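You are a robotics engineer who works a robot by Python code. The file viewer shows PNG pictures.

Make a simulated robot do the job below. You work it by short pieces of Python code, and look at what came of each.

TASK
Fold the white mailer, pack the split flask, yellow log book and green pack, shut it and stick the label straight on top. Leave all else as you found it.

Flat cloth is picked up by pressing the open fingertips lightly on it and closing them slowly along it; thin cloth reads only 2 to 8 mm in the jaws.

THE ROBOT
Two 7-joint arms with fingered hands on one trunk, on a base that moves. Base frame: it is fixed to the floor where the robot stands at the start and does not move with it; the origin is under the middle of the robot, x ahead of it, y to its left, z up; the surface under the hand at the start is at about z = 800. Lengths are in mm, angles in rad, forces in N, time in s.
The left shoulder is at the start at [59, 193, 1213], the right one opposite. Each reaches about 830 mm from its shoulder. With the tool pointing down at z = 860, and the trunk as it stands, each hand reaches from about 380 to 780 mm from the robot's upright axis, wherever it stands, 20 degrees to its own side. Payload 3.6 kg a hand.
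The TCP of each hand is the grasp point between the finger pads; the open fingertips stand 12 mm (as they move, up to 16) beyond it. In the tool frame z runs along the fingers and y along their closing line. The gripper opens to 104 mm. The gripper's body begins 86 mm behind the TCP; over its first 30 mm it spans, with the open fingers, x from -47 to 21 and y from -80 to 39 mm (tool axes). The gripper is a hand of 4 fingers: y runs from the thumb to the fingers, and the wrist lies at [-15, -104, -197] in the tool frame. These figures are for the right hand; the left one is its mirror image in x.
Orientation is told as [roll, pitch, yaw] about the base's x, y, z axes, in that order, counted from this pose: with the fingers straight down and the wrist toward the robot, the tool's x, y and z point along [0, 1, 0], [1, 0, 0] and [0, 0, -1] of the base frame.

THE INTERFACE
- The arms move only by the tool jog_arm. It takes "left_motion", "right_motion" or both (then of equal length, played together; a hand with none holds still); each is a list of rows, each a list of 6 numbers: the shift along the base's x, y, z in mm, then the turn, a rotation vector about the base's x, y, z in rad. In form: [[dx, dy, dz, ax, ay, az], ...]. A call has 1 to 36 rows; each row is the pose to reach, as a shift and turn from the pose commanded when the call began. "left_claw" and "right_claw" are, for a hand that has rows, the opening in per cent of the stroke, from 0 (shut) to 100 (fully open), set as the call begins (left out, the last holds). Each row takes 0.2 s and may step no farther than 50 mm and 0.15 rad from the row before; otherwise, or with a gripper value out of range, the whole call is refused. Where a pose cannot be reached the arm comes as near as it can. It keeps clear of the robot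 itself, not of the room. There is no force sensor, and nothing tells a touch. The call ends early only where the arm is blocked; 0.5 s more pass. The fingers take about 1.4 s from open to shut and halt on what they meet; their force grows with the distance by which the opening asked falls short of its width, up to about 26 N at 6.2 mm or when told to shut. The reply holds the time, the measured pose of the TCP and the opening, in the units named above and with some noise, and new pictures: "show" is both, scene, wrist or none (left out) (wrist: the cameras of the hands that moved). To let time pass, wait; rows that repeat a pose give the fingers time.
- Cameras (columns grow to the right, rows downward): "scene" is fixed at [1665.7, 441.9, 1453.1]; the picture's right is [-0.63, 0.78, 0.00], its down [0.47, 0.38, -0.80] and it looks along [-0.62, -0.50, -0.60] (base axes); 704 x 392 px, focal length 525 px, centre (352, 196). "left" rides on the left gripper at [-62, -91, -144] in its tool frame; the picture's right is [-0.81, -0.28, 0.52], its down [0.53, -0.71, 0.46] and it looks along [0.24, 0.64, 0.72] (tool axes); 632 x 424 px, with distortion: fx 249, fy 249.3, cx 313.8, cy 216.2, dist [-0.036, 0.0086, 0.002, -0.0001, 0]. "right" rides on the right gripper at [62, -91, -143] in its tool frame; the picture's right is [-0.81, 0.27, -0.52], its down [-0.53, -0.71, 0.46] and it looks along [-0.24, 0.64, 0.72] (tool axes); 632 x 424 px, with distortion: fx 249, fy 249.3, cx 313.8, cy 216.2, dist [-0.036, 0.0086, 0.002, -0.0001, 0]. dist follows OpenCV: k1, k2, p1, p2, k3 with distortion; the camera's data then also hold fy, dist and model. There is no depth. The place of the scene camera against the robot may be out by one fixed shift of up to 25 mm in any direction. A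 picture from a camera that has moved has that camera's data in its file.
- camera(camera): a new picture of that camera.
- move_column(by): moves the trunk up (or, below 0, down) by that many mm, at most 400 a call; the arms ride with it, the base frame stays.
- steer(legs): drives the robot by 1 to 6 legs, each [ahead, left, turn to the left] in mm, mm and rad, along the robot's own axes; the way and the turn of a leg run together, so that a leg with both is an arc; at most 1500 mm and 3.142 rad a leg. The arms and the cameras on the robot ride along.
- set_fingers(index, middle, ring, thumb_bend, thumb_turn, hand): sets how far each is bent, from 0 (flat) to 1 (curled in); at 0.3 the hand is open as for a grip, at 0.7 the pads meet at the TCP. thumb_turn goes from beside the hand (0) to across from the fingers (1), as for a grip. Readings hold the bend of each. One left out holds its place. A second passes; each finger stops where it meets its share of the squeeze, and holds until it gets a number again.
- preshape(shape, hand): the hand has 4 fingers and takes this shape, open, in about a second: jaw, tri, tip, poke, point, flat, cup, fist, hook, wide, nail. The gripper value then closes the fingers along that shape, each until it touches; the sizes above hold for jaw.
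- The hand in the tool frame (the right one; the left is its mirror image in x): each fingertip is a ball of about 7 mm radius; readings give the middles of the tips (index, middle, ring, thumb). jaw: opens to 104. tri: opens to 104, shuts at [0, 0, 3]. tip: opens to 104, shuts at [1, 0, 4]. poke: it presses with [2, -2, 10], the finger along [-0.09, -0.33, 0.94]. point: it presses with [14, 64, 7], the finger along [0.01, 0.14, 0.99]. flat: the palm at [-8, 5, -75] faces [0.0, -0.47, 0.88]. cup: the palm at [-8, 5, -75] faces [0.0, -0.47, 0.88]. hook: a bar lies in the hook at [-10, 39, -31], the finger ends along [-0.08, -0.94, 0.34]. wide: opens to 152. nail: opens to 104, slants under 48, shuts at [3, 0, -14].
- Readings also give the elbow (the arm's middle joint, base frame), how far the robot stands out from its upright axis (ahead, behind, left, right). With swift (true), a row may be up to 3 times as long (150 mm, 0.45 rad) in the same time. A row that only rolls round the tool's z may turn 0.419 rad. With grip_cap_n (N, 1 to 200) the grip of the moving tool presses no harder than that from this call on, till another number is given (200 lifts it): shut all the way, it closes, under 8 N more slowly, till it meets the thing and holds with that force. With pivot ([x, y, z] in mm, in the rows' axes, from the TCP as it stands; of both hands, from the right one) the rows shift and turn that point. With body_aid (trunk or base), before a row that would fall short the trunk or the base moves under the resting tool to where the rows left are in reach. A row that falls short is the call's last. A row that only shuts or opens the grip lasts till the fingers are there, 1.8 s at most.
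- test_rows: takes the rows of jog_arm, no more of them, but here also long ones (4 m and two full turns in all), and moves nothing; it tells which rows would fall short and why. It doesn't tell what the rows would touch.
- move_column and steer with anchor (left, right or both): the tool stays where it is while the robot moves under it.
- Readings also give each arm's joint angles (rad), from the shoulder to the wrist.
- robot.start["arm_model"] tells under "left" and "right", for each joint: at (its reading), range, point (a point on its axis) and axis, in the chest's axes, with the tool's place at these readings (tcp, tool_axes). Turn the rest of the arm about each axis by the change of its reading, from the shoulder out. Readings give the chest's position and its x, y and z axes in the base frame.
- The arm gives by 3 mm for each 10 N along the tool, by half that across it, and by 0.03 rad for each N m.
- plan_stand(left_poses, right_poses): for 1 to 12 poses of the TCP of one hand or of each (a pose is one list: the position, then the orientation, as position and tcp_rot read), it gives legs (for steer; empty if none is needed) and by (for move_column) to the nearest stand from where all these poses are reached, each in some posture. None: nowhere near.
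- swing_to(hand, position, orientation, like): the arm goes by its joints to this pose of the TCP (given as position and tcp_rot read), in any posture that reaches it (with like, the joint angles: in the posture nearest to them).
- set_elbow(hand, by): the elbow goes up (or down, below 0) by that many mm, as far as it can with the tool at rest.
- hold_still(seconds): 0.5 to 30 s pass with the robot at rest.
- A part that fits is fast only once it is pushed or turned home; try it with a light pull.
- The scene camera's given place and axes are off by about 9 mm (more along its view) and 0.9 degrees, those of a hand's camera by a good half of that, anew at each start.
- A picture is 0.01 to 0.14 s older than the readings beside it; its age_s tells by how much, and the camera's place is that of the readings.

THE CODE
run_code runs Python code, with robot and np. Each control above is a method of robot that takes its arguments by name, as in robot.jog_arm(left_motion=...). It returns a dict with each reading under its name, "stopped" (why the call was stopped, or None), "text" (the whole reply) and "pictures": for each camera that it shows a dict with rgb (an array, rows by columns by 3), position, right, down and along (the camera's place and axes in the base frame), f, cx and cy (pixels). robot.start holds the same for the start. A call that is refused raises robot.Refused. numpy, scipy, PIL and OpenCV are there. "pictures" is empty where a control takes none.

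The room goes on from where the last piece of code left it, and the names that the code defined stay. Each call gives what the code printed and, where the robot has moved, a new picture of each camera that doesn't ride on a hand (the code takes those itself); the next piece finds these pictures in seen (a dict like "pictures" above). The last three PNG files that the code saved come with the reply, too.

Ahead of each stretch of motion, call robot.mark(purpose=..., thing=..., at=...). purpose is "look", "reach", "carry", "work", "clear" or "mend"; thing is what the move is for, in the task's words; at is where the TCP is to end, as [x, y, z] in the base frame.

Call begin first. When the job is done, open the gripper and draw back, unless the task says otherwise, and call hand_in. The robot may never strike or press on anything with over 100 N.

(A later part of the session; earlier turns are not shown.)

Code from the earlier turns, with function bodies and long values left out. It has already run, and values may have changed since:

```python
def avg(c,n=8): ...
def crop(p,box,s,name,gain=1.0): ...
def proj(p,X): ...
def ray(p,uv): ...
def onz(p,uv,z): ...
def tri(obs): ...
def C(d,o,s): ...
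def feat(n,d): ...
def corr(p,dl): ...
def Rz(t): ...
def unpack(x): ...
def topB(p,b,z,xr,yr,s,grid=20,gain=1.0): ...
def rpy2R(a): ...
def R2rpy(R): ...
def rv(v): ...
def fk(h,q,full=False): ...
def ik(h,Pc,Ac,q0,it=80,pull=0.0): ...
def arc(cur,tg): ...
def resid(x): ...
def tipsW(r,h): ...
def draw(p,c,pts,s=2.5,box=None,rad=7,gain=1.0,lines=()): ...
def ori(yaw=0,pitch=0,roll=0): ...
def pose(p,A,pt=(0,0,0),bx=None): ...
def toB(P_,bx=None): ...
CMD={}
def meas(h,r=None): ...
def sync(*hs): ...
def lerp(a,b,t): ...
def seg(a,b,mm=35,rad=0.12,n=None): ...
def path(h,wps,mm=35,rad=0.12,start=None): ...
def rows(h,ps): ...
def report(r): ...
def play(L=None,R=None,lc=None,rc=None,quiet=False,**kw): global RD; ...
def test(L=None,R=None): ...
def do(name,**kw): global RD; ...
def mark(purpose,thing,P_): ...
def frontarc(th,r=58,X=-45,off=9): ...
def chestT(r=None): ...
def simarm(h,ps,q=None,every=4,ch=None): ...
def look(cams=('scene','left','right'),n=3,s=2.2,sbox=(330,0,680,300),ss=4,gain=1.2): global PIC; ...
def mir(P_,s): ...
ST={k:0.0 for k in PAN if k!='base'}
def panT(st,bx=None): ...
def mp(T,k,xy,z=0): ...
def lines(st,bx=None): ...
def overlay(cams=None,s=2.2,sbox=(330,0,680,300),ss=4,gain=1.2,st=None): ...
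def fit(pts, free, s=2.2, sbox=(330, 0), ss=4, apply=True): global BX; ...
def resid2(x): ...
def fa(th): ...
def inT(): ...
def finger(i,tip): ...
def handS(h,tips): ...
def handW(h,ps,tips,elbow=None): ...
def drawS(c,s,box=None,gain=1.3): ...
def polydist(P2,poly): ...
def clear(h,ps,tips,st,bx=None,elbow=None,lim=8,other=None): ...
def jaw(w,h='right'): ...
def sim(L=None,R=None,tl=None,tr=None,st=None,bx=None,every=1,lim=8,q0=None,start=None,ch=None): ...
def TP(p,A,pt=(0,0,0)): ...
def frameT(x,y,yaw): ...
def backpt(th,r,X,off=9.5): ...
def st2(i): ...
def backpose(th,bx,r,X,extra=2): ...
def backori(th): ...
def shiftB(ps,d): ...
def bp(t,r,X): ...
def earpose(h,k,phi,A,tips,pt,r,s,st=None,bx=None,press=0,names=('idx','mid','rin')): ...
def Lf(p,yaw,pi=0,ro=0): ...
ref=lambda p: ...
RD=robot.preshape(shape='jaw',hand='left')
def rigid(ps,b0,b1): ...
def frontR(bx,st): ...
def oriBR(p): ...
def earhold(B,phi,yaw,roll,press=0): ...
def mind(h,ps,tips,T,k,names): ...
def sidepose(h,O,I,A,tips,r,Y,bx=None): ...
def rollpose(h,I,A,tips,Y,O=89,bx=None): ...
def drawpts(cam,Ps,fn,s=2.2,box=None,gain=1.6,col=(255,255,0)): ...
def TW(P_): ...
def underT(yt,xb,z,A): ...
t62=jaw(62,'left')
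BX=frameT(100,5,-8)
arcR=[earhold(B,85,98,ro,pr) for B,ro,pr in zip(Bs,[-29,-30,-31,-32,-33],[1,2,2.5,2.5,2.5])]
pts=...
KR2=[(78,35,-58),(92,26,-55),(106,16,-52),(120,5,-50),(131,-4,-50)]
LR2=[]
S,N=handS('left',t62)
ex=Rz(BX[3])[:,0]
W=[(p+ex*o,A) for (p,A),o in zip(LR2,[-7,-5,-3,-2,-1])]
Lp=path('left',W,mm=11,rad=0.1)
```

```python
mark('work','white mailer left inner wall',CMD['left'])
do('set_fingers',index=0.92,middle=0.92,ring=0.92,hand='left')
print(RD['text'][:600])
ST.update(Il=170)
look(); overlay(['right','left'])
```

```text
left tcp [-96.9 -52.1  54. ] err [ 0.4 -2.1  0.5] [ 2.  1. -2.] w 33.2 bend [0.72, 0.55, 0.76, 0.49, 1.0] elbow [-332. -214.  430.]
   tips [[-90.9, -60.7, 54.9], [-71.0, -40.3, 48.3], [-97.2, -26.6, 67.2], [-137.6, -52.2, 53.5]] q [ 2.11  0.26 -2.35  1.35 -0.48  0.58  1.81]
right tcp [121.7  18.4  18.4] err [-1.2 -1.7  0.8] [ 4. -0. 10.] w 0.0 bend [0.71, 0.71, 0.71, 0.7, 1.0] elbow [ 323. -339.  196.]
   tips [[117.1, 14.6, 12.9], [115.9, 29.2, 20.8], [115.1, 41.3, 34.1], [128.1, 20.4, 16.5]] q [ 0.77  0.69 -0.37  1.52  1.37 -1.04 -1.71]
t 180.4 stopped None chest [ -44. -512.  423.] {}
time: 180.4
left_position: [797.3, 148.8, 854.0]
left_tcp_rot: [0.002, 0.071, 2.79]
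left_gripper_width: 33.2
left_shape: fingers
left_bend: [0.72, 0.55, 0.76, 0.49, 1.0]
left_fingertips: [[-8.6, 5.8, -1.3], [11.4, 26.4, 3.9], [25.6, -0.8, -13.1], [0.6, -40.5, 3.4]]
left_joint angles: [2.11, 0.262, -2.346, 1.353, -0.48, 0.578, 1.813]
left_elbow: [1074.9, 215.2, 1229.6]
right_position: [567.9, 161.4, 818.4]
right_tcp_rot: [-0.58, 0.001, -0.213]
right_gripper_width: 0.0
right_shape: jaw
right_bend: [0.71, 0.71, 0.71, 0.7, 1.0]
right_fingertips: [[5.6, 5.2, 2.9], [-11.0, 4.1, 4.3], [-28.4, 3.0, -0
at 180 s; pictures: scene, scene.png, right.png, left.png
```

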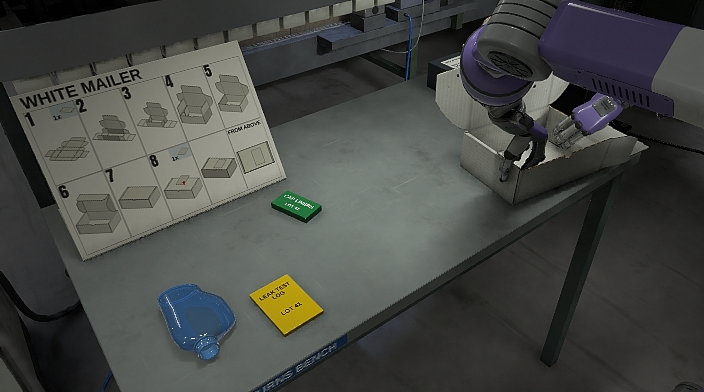

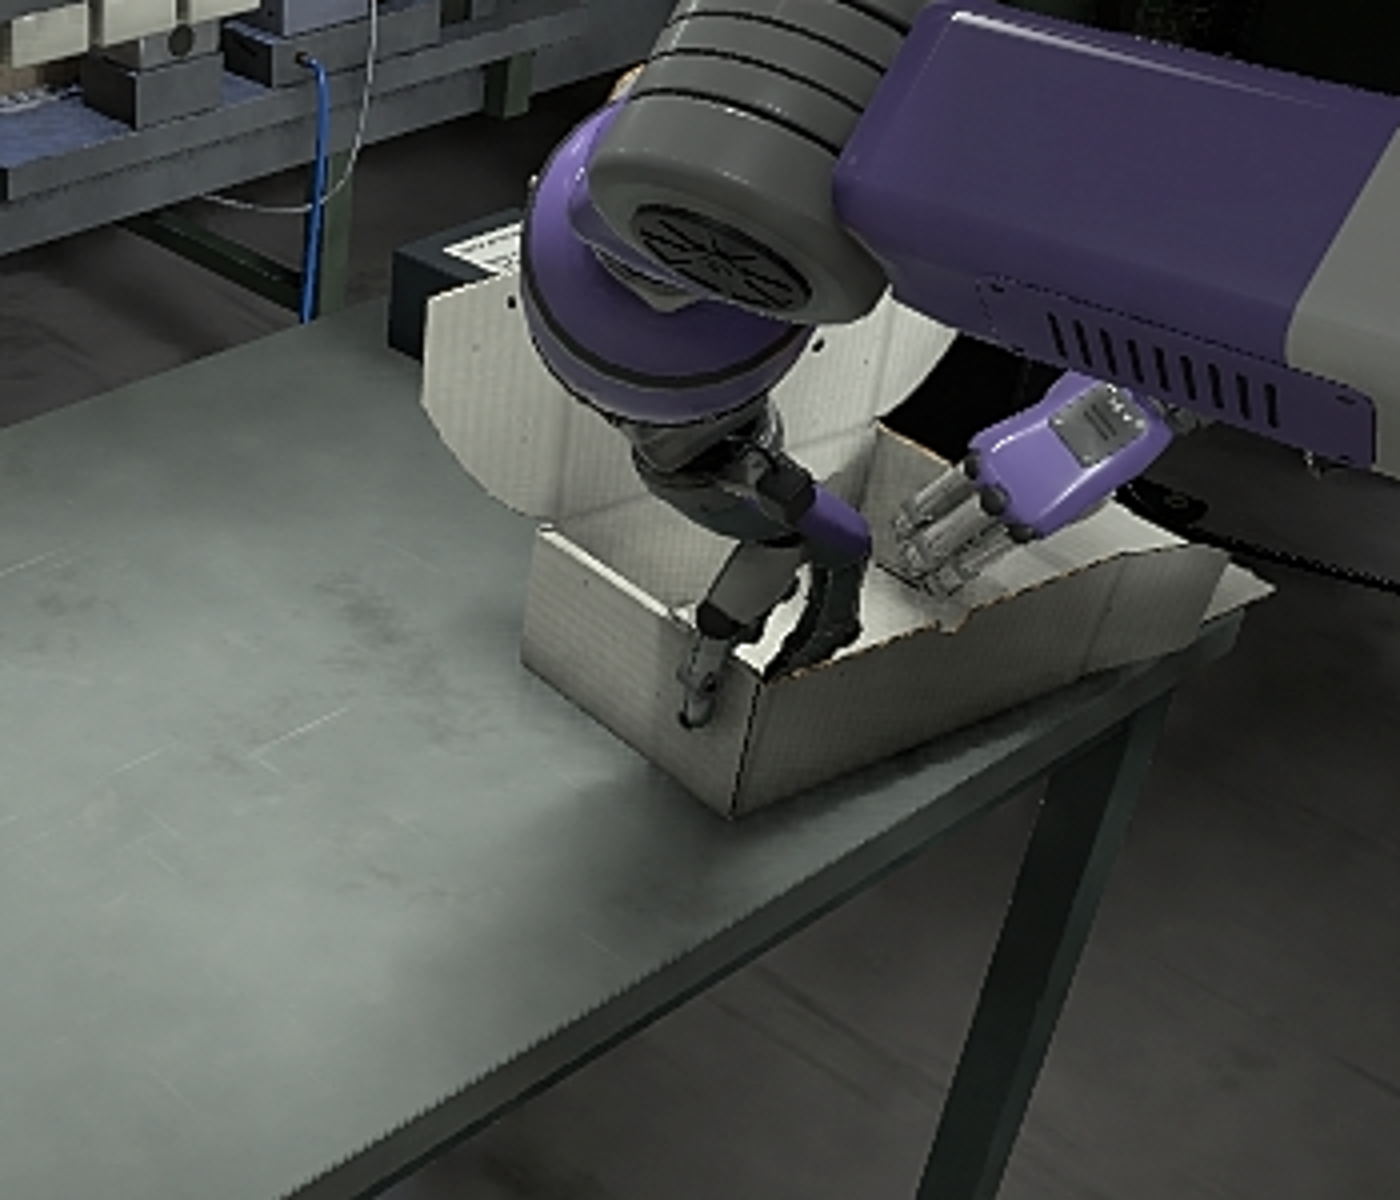

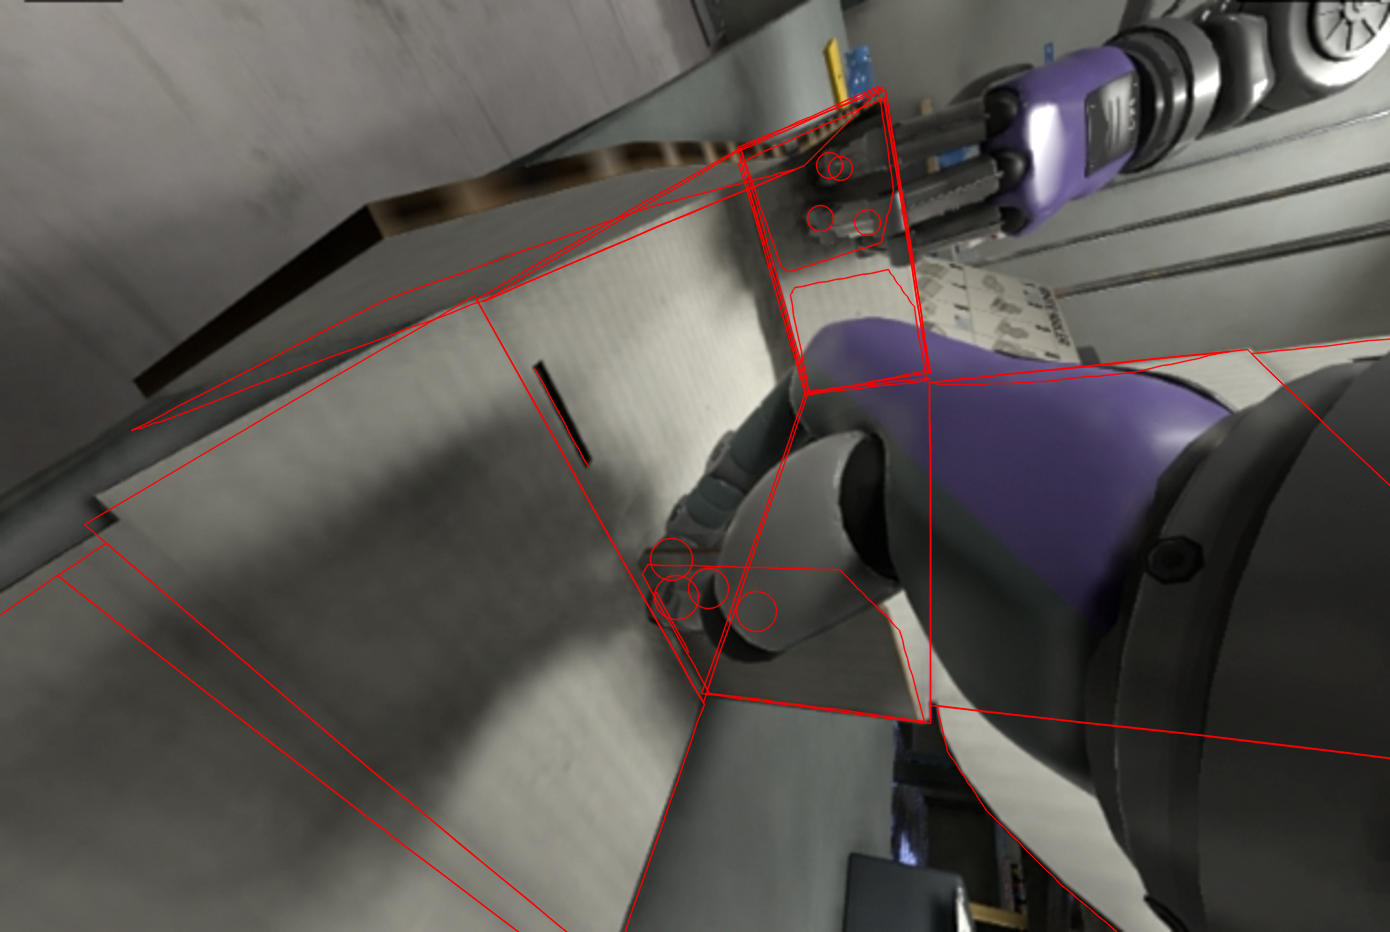

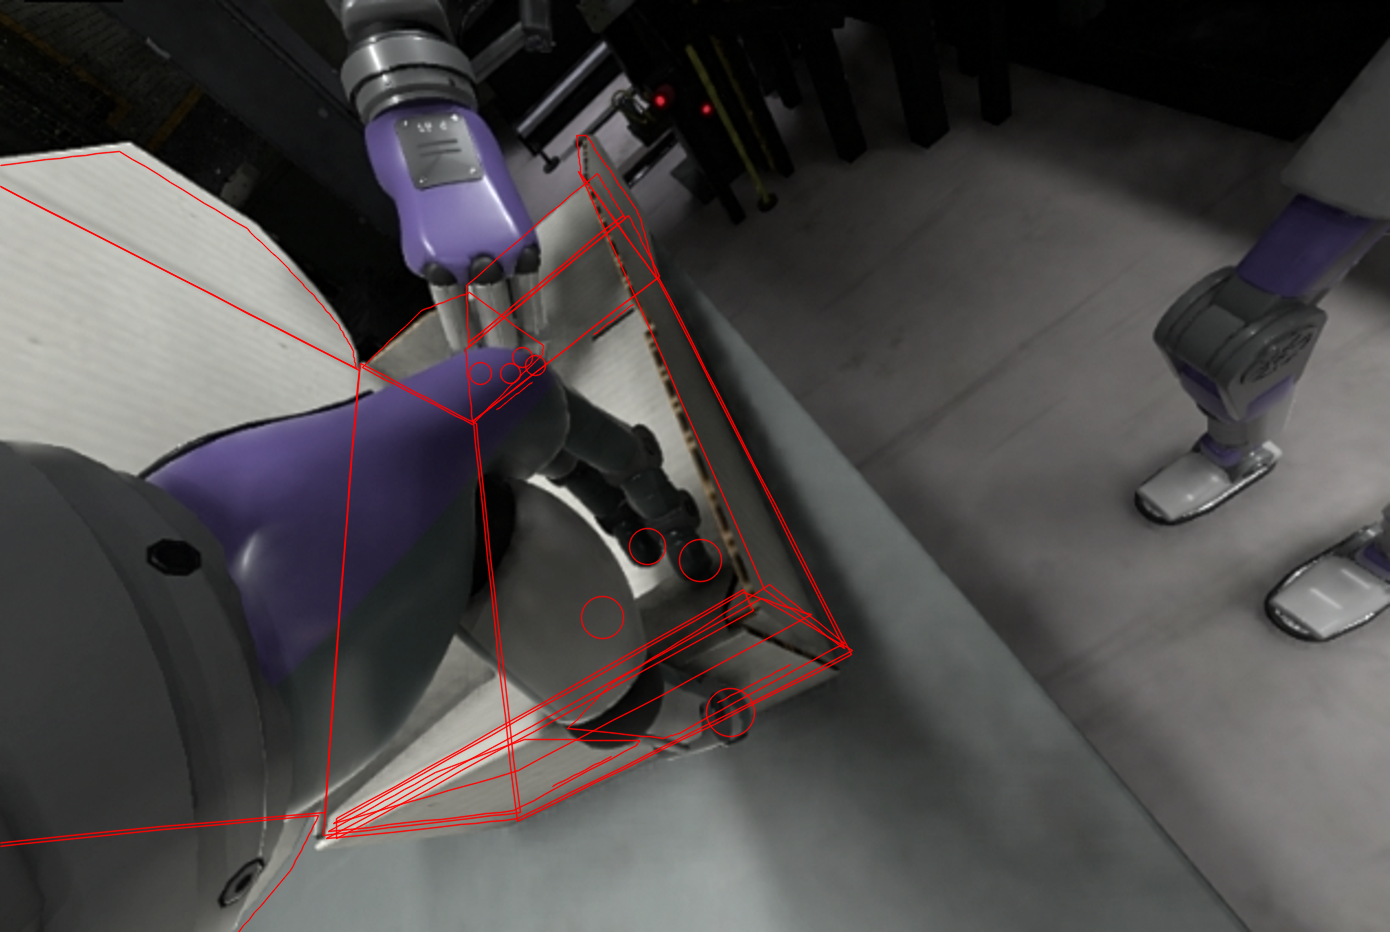

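```python
Lp=path('left',[pose((-99,-49,30),ori(-89,-3,0))],mm=8)
mark('work','white mailer left inner wall',Lp[-1])
play(L=Lp)
print([k for k in RD.keys()])
look(('left','right')); overlay(['right','left'])
```

```text
left tcp [-97.6 -49.5  33.7] err [ 1.4 -0.5  3.7] [ 8. 10. -7.] w 28.4 bend [0.75, 0.55, 0.88, 0.49, 0.99] elbow [-337. -217.  413.]
   tips [[-98.5, -57.3, 39.0], [-71.6, -37.8, 28.3], [-111.7, -27.1, 74.1], [-140.6, -50.0, 33.0]] q [ 2.04  0.27 -2.3   1.31 -0.55  0.58  1.81]
right tcp [121.4  18.1  18.3] err [-1.5 -2.   0.7] [ 4. -0. 10.] w 0.0 bend [0.71, 0.71, 0.71, 0.7, 1.0] elbow [ 323. -338.  194.]
   tips [[116.8, 14.2, 12.8], [115.6, 28.9, 20.7], [114.8, 41.0, 34.0], [127.8, 20.1, 16.4]] q [ 0.78  0.7  -0.37  1.52  1.37 -1.04 -1.71]
t 181.6 stopped None chest [ -44. -512.  422.] {"left joints allow a turn about the tool's z of": [1.047, -0.349]}
['stopped', 'text', 'time', 'left_position', 'left_tcp_rot', 'left_gripper_width', 'left_shape', 'left_bend', 'left_fingertips', 'left_joint angles', 'left_elbow', 'right_position', 'right_tcp_rot', 'right_gripper_width', 'right_shape', 'right_bend', 'right_fingertips', 'right_joint angles', 'right_elbow', "left joints allow a turn about the tool's z of", 'trunk travel left (down, up)', 'robot x, y, heading', 'stands out', 'chest position', 'chest axes', 'pictures']
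at 182 s; pictures: scene, right.png, left.png
```

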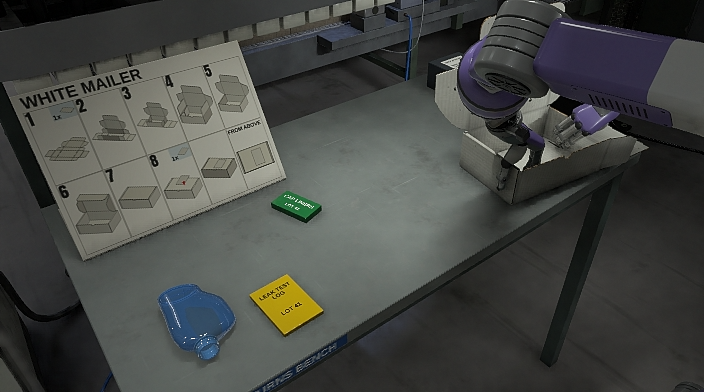

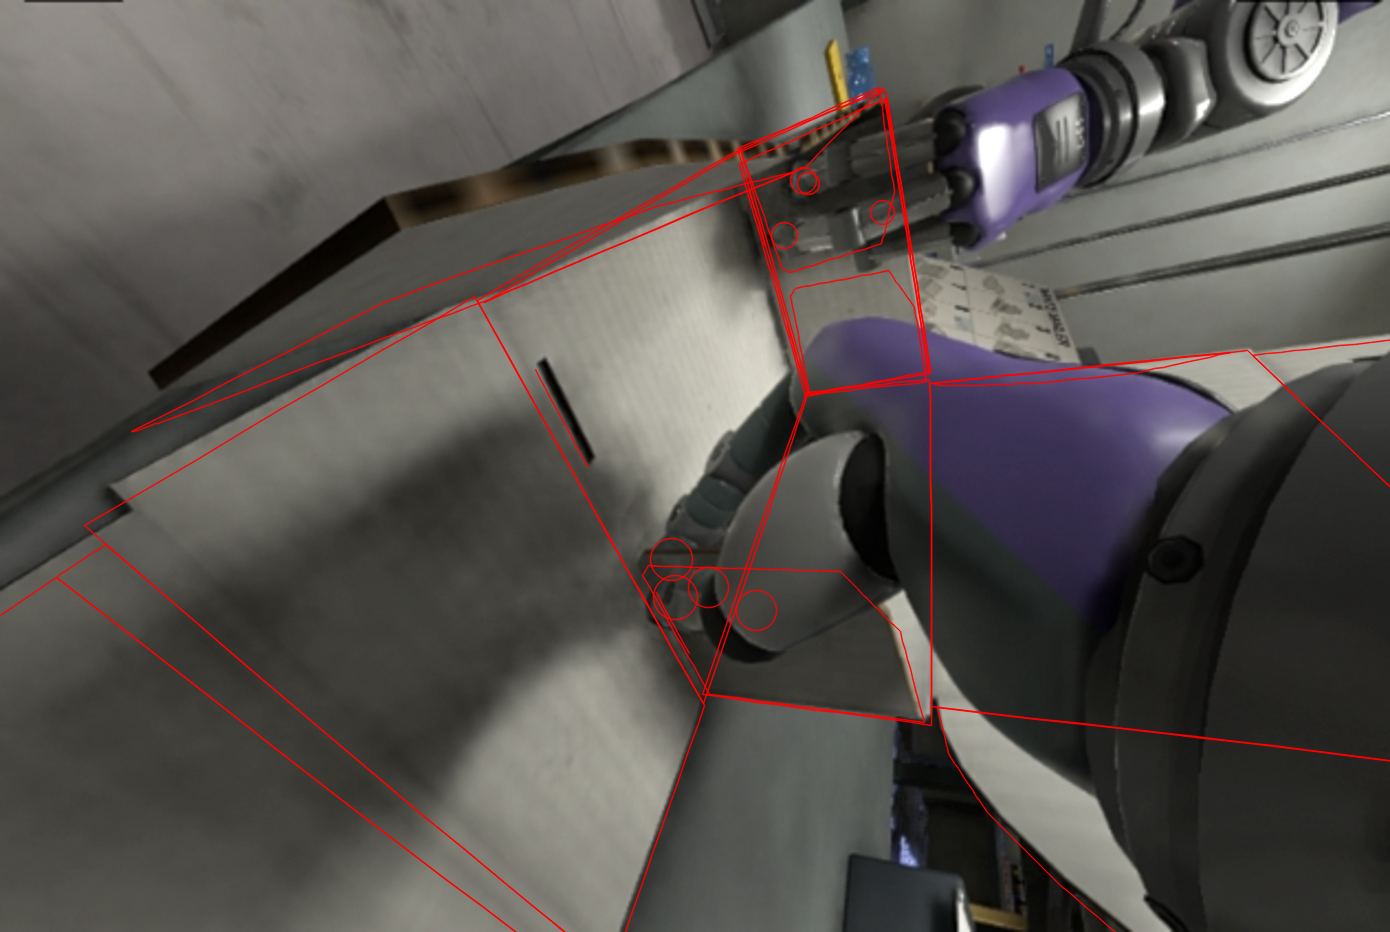

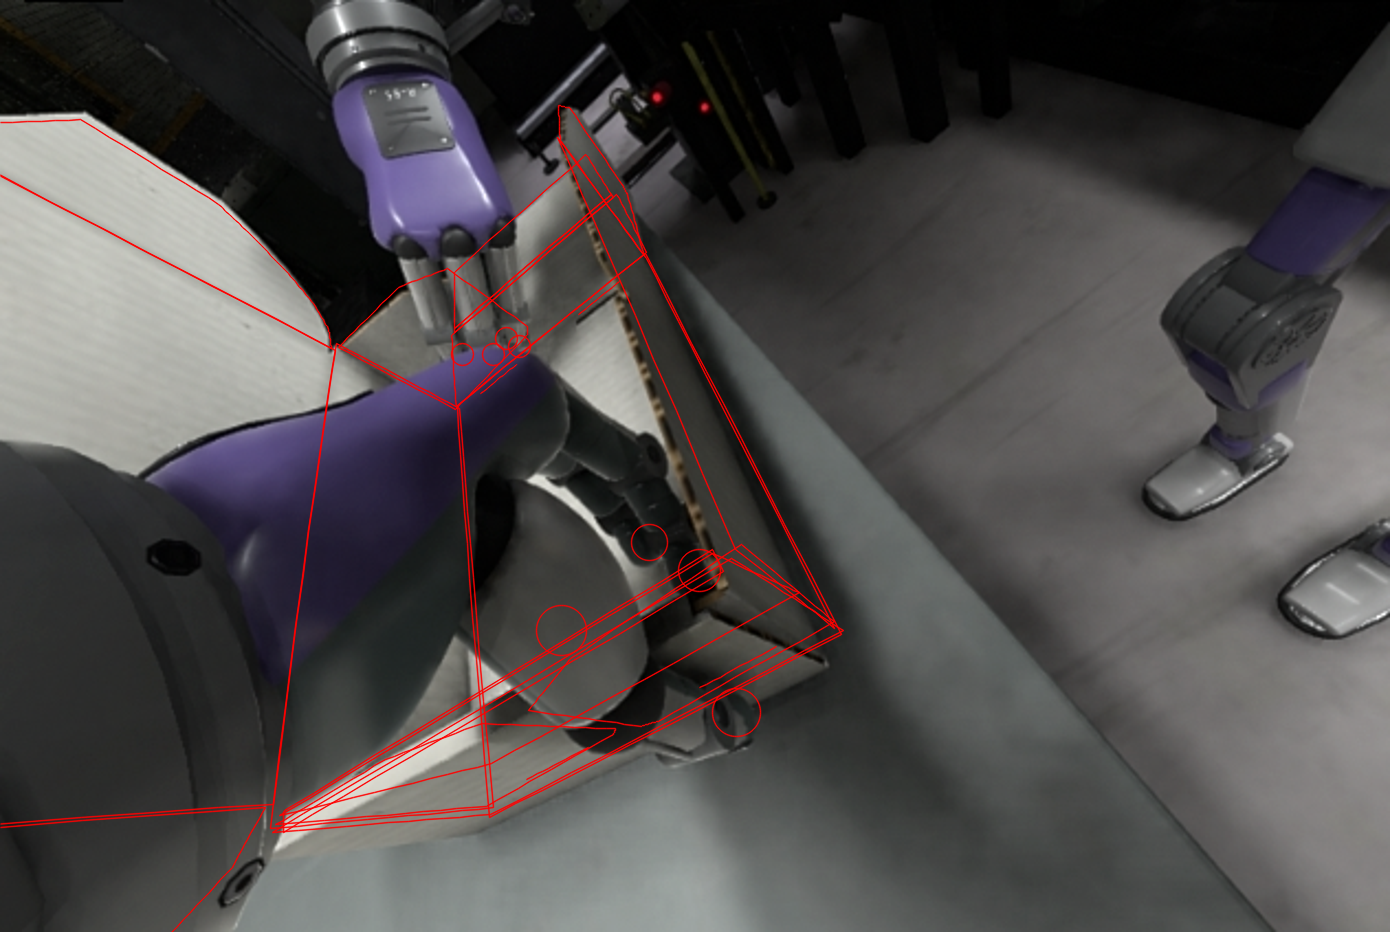

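```python
crop(PIC['left'],(200,200,400,400),6,'l2.png',2.2)
crop(PIC['right'],(310,30,460,180),7,'r2.png',2.0)
PIC['scene']=avg('scene',4); crop(PIC['scene'],(440,100,600,220),8,'s2.png',1.5)
```

```text
at 182 s; pictures: l2.png, r2.png, s2.png
```

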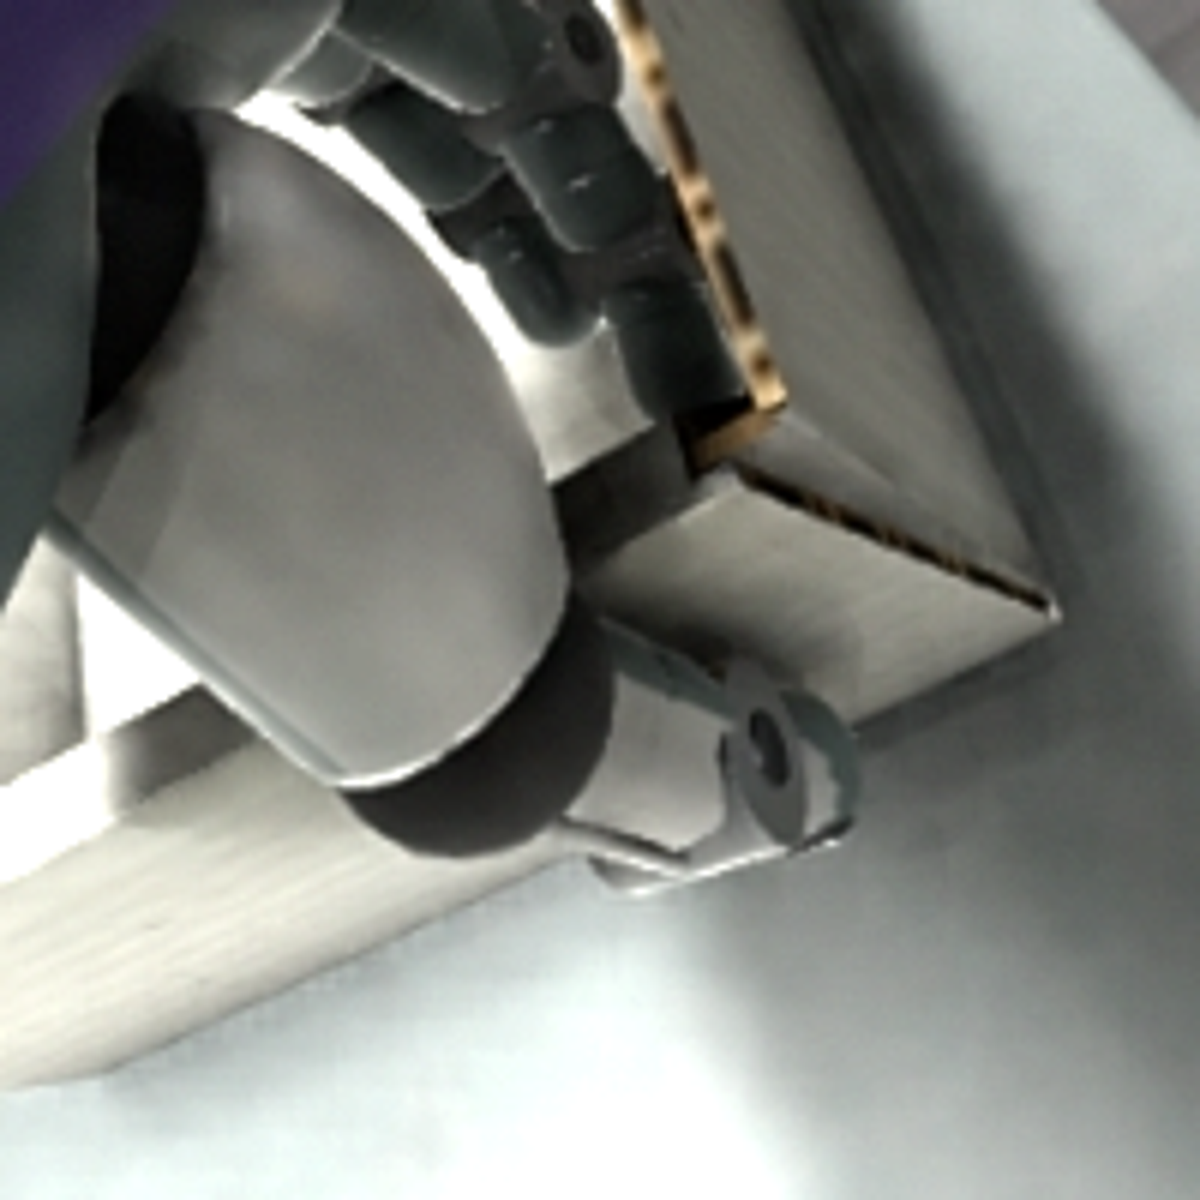

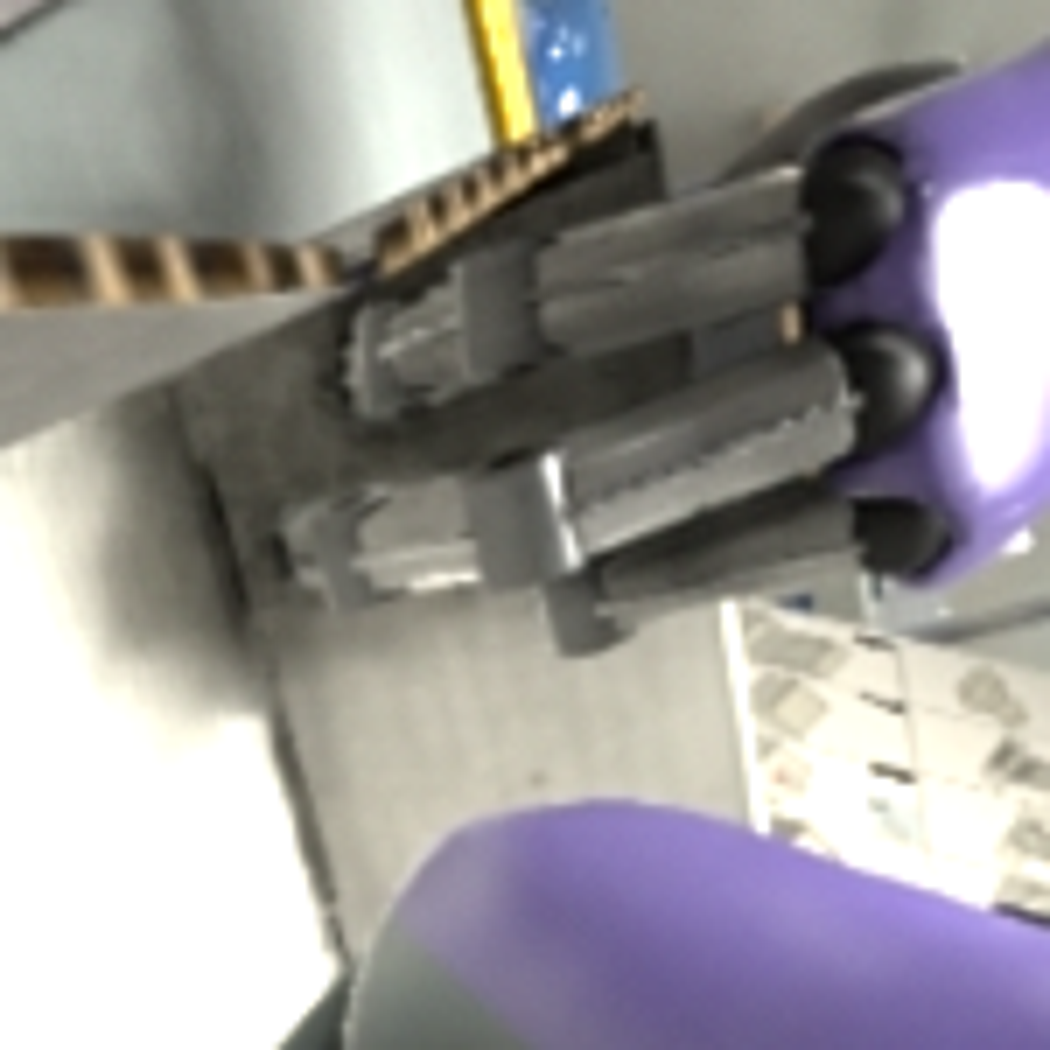

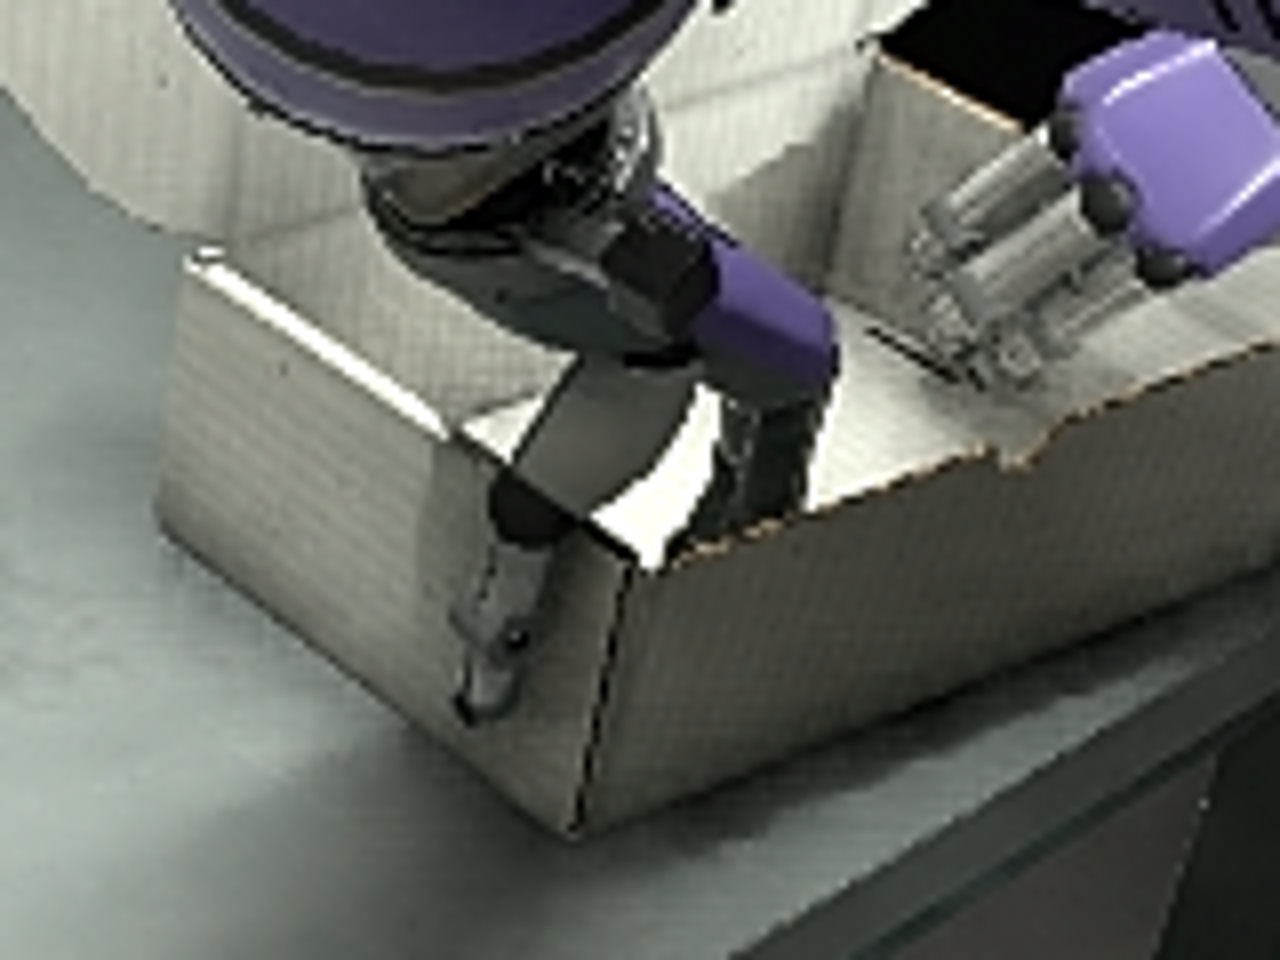

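```python
mark('work','white mailer left inner wall',CMD['left'])
do('set_fingers',middle=0.8,thumb_bend=0.85,hand='left')
print([l for l in RD['text'].split('\n') if not l.startswith(('left_','right_'))])
look(('left','right','scene'))
crop(PIC['left'],(200,200,400,400),6,'l2.png',2.2)
crop(PIC['right'],(310,30,460,180),7,'r2.png',2.0)
crop(PIC['scene'],(440,100,600,220),8,'s2.png',1.5)
```

```text
left tcp [-98.4 -50.2  34.6] err [ 0.6 -1.2  4.6] [ 7.  4. -4.] w 21.1 bend [0.76, 0.76, 0.93, 0.51, 0.99] elbow [-337. -217.  406.]
   tips [[-101.5, -55.5, 41.5], [-101.9, -40.4, 44.7], [-113.1, -29.2, 84.0], [-136.2, -51.5, 32.5]] q [ 2.04  0.28 -2.3   1.31 -0.55  0.58  1.81]
right tcp [121.9  18.9  17.2] err [-1.1 -1.2 -0.4] [ 1. -2.  8.] w 0.0 bend [0.71, 0.71, 0.71, 0.7, 1.0] elbow [ 323. -338.  194.]
   tips [[117.2, 15.0, 11.7], [117.1, 30.4, 21.9], [115.3, 41.9, 32.9], [128.8, 22.0, 15.6]] q [ 0.78  0.7  -0.37  1.52  1.37 -1.05 -1.71]
t 183.0 stopped None chest [ -44. -512.  422.] {}
['time: 183.0', 'trunk travel left (down, up): [-443.0, 93.0]', 'robot x, y, heading: [923.1, 638.0, -1.819]', 'stands out: [580.0, 260.0, 336.0, 458.0]', 'chest position: [913.3, 596.8, 1222.3]', 'chest axes: [[-0.2269, -0.8854, -0.4057], [0.9687, -0.2482, -0.0002], [-0.1005, -0.3931, 0.914]]']
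at 183 s; pictures: scene, l2.png, r2.png, s2.png
```

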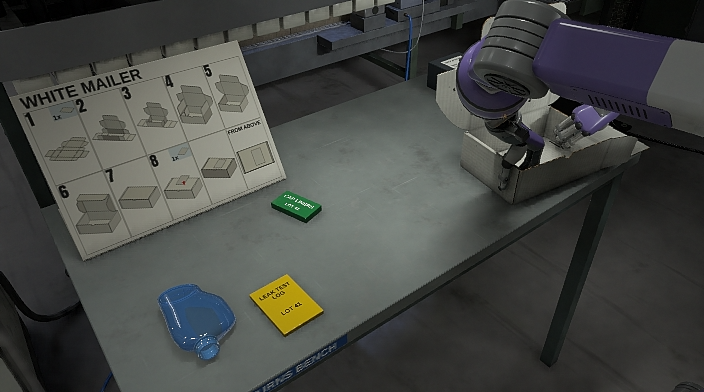

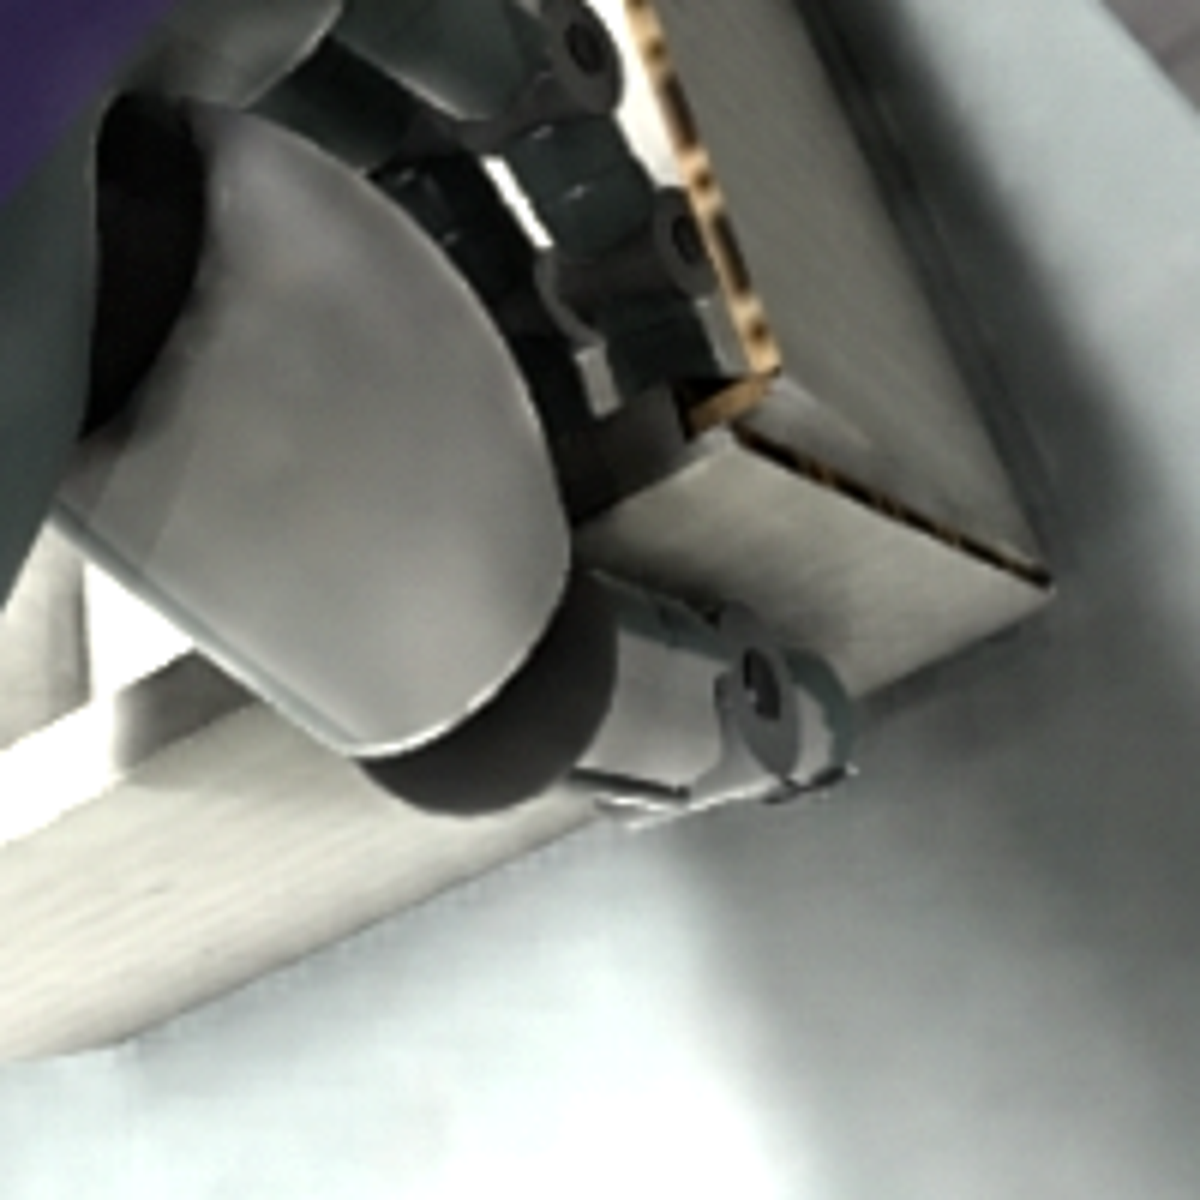

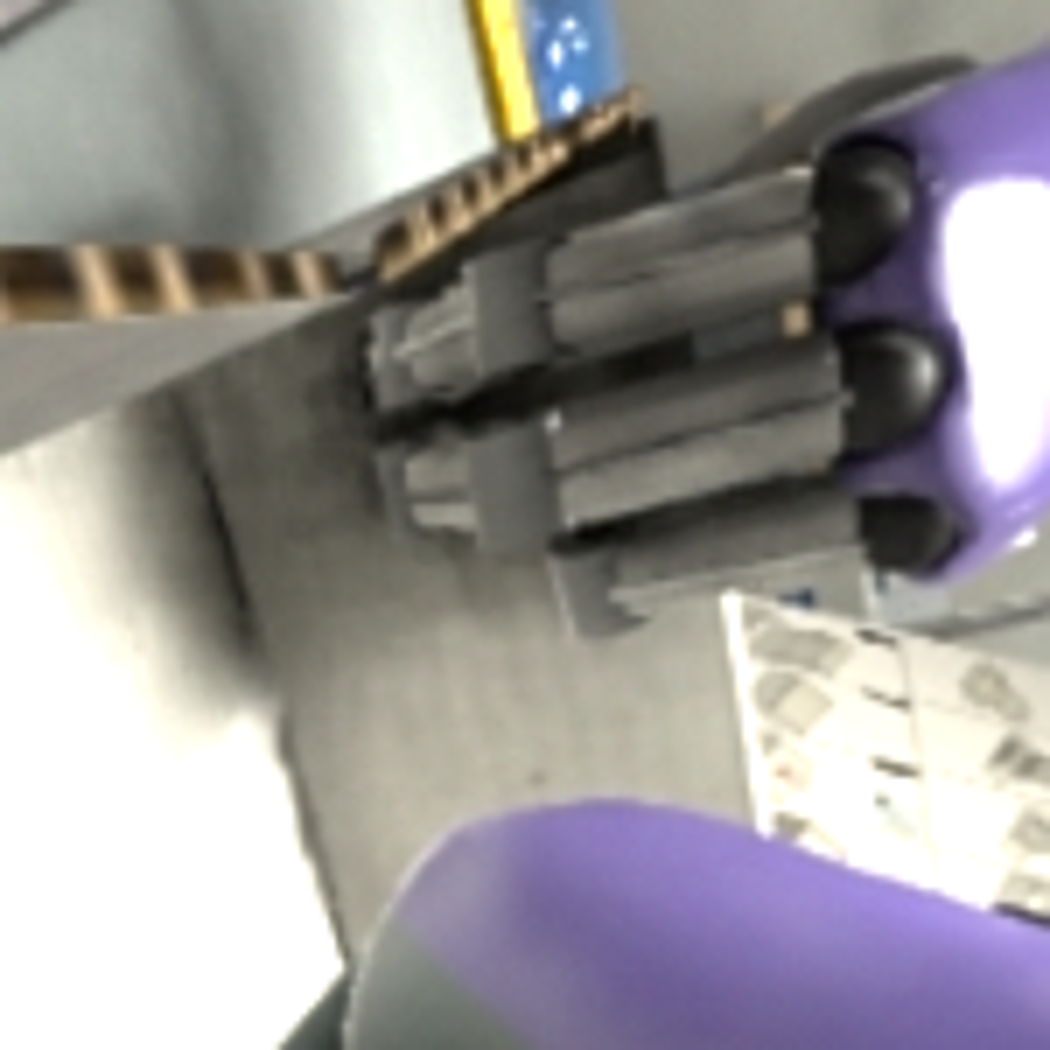

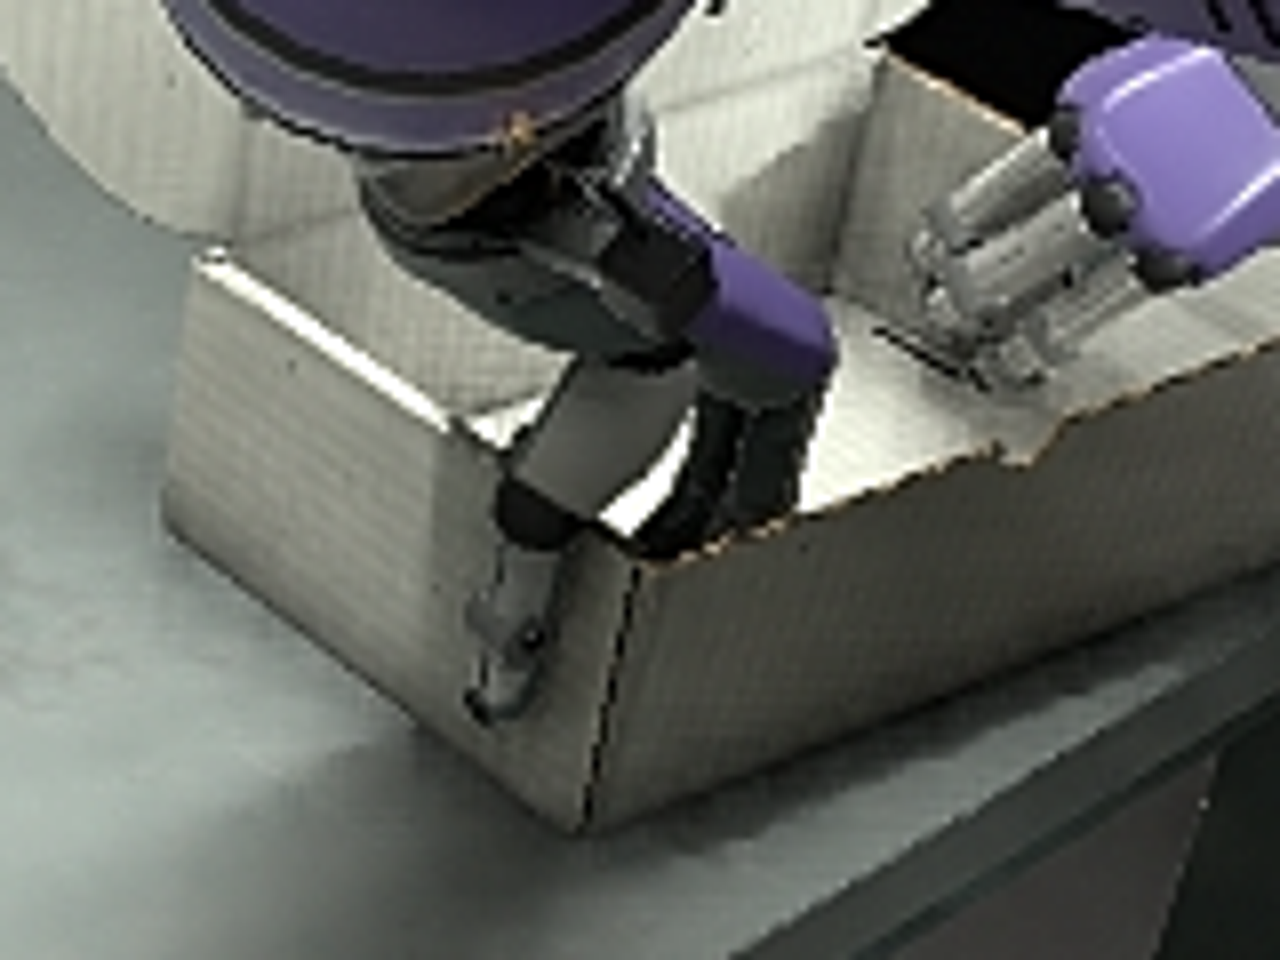

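```python
look(('left','right','scene'),n=5)
ST.update(Il=166)
overlay(['right','left'])
```

```text
at 183 s; pictures: scene.png, right.png, left.png
```

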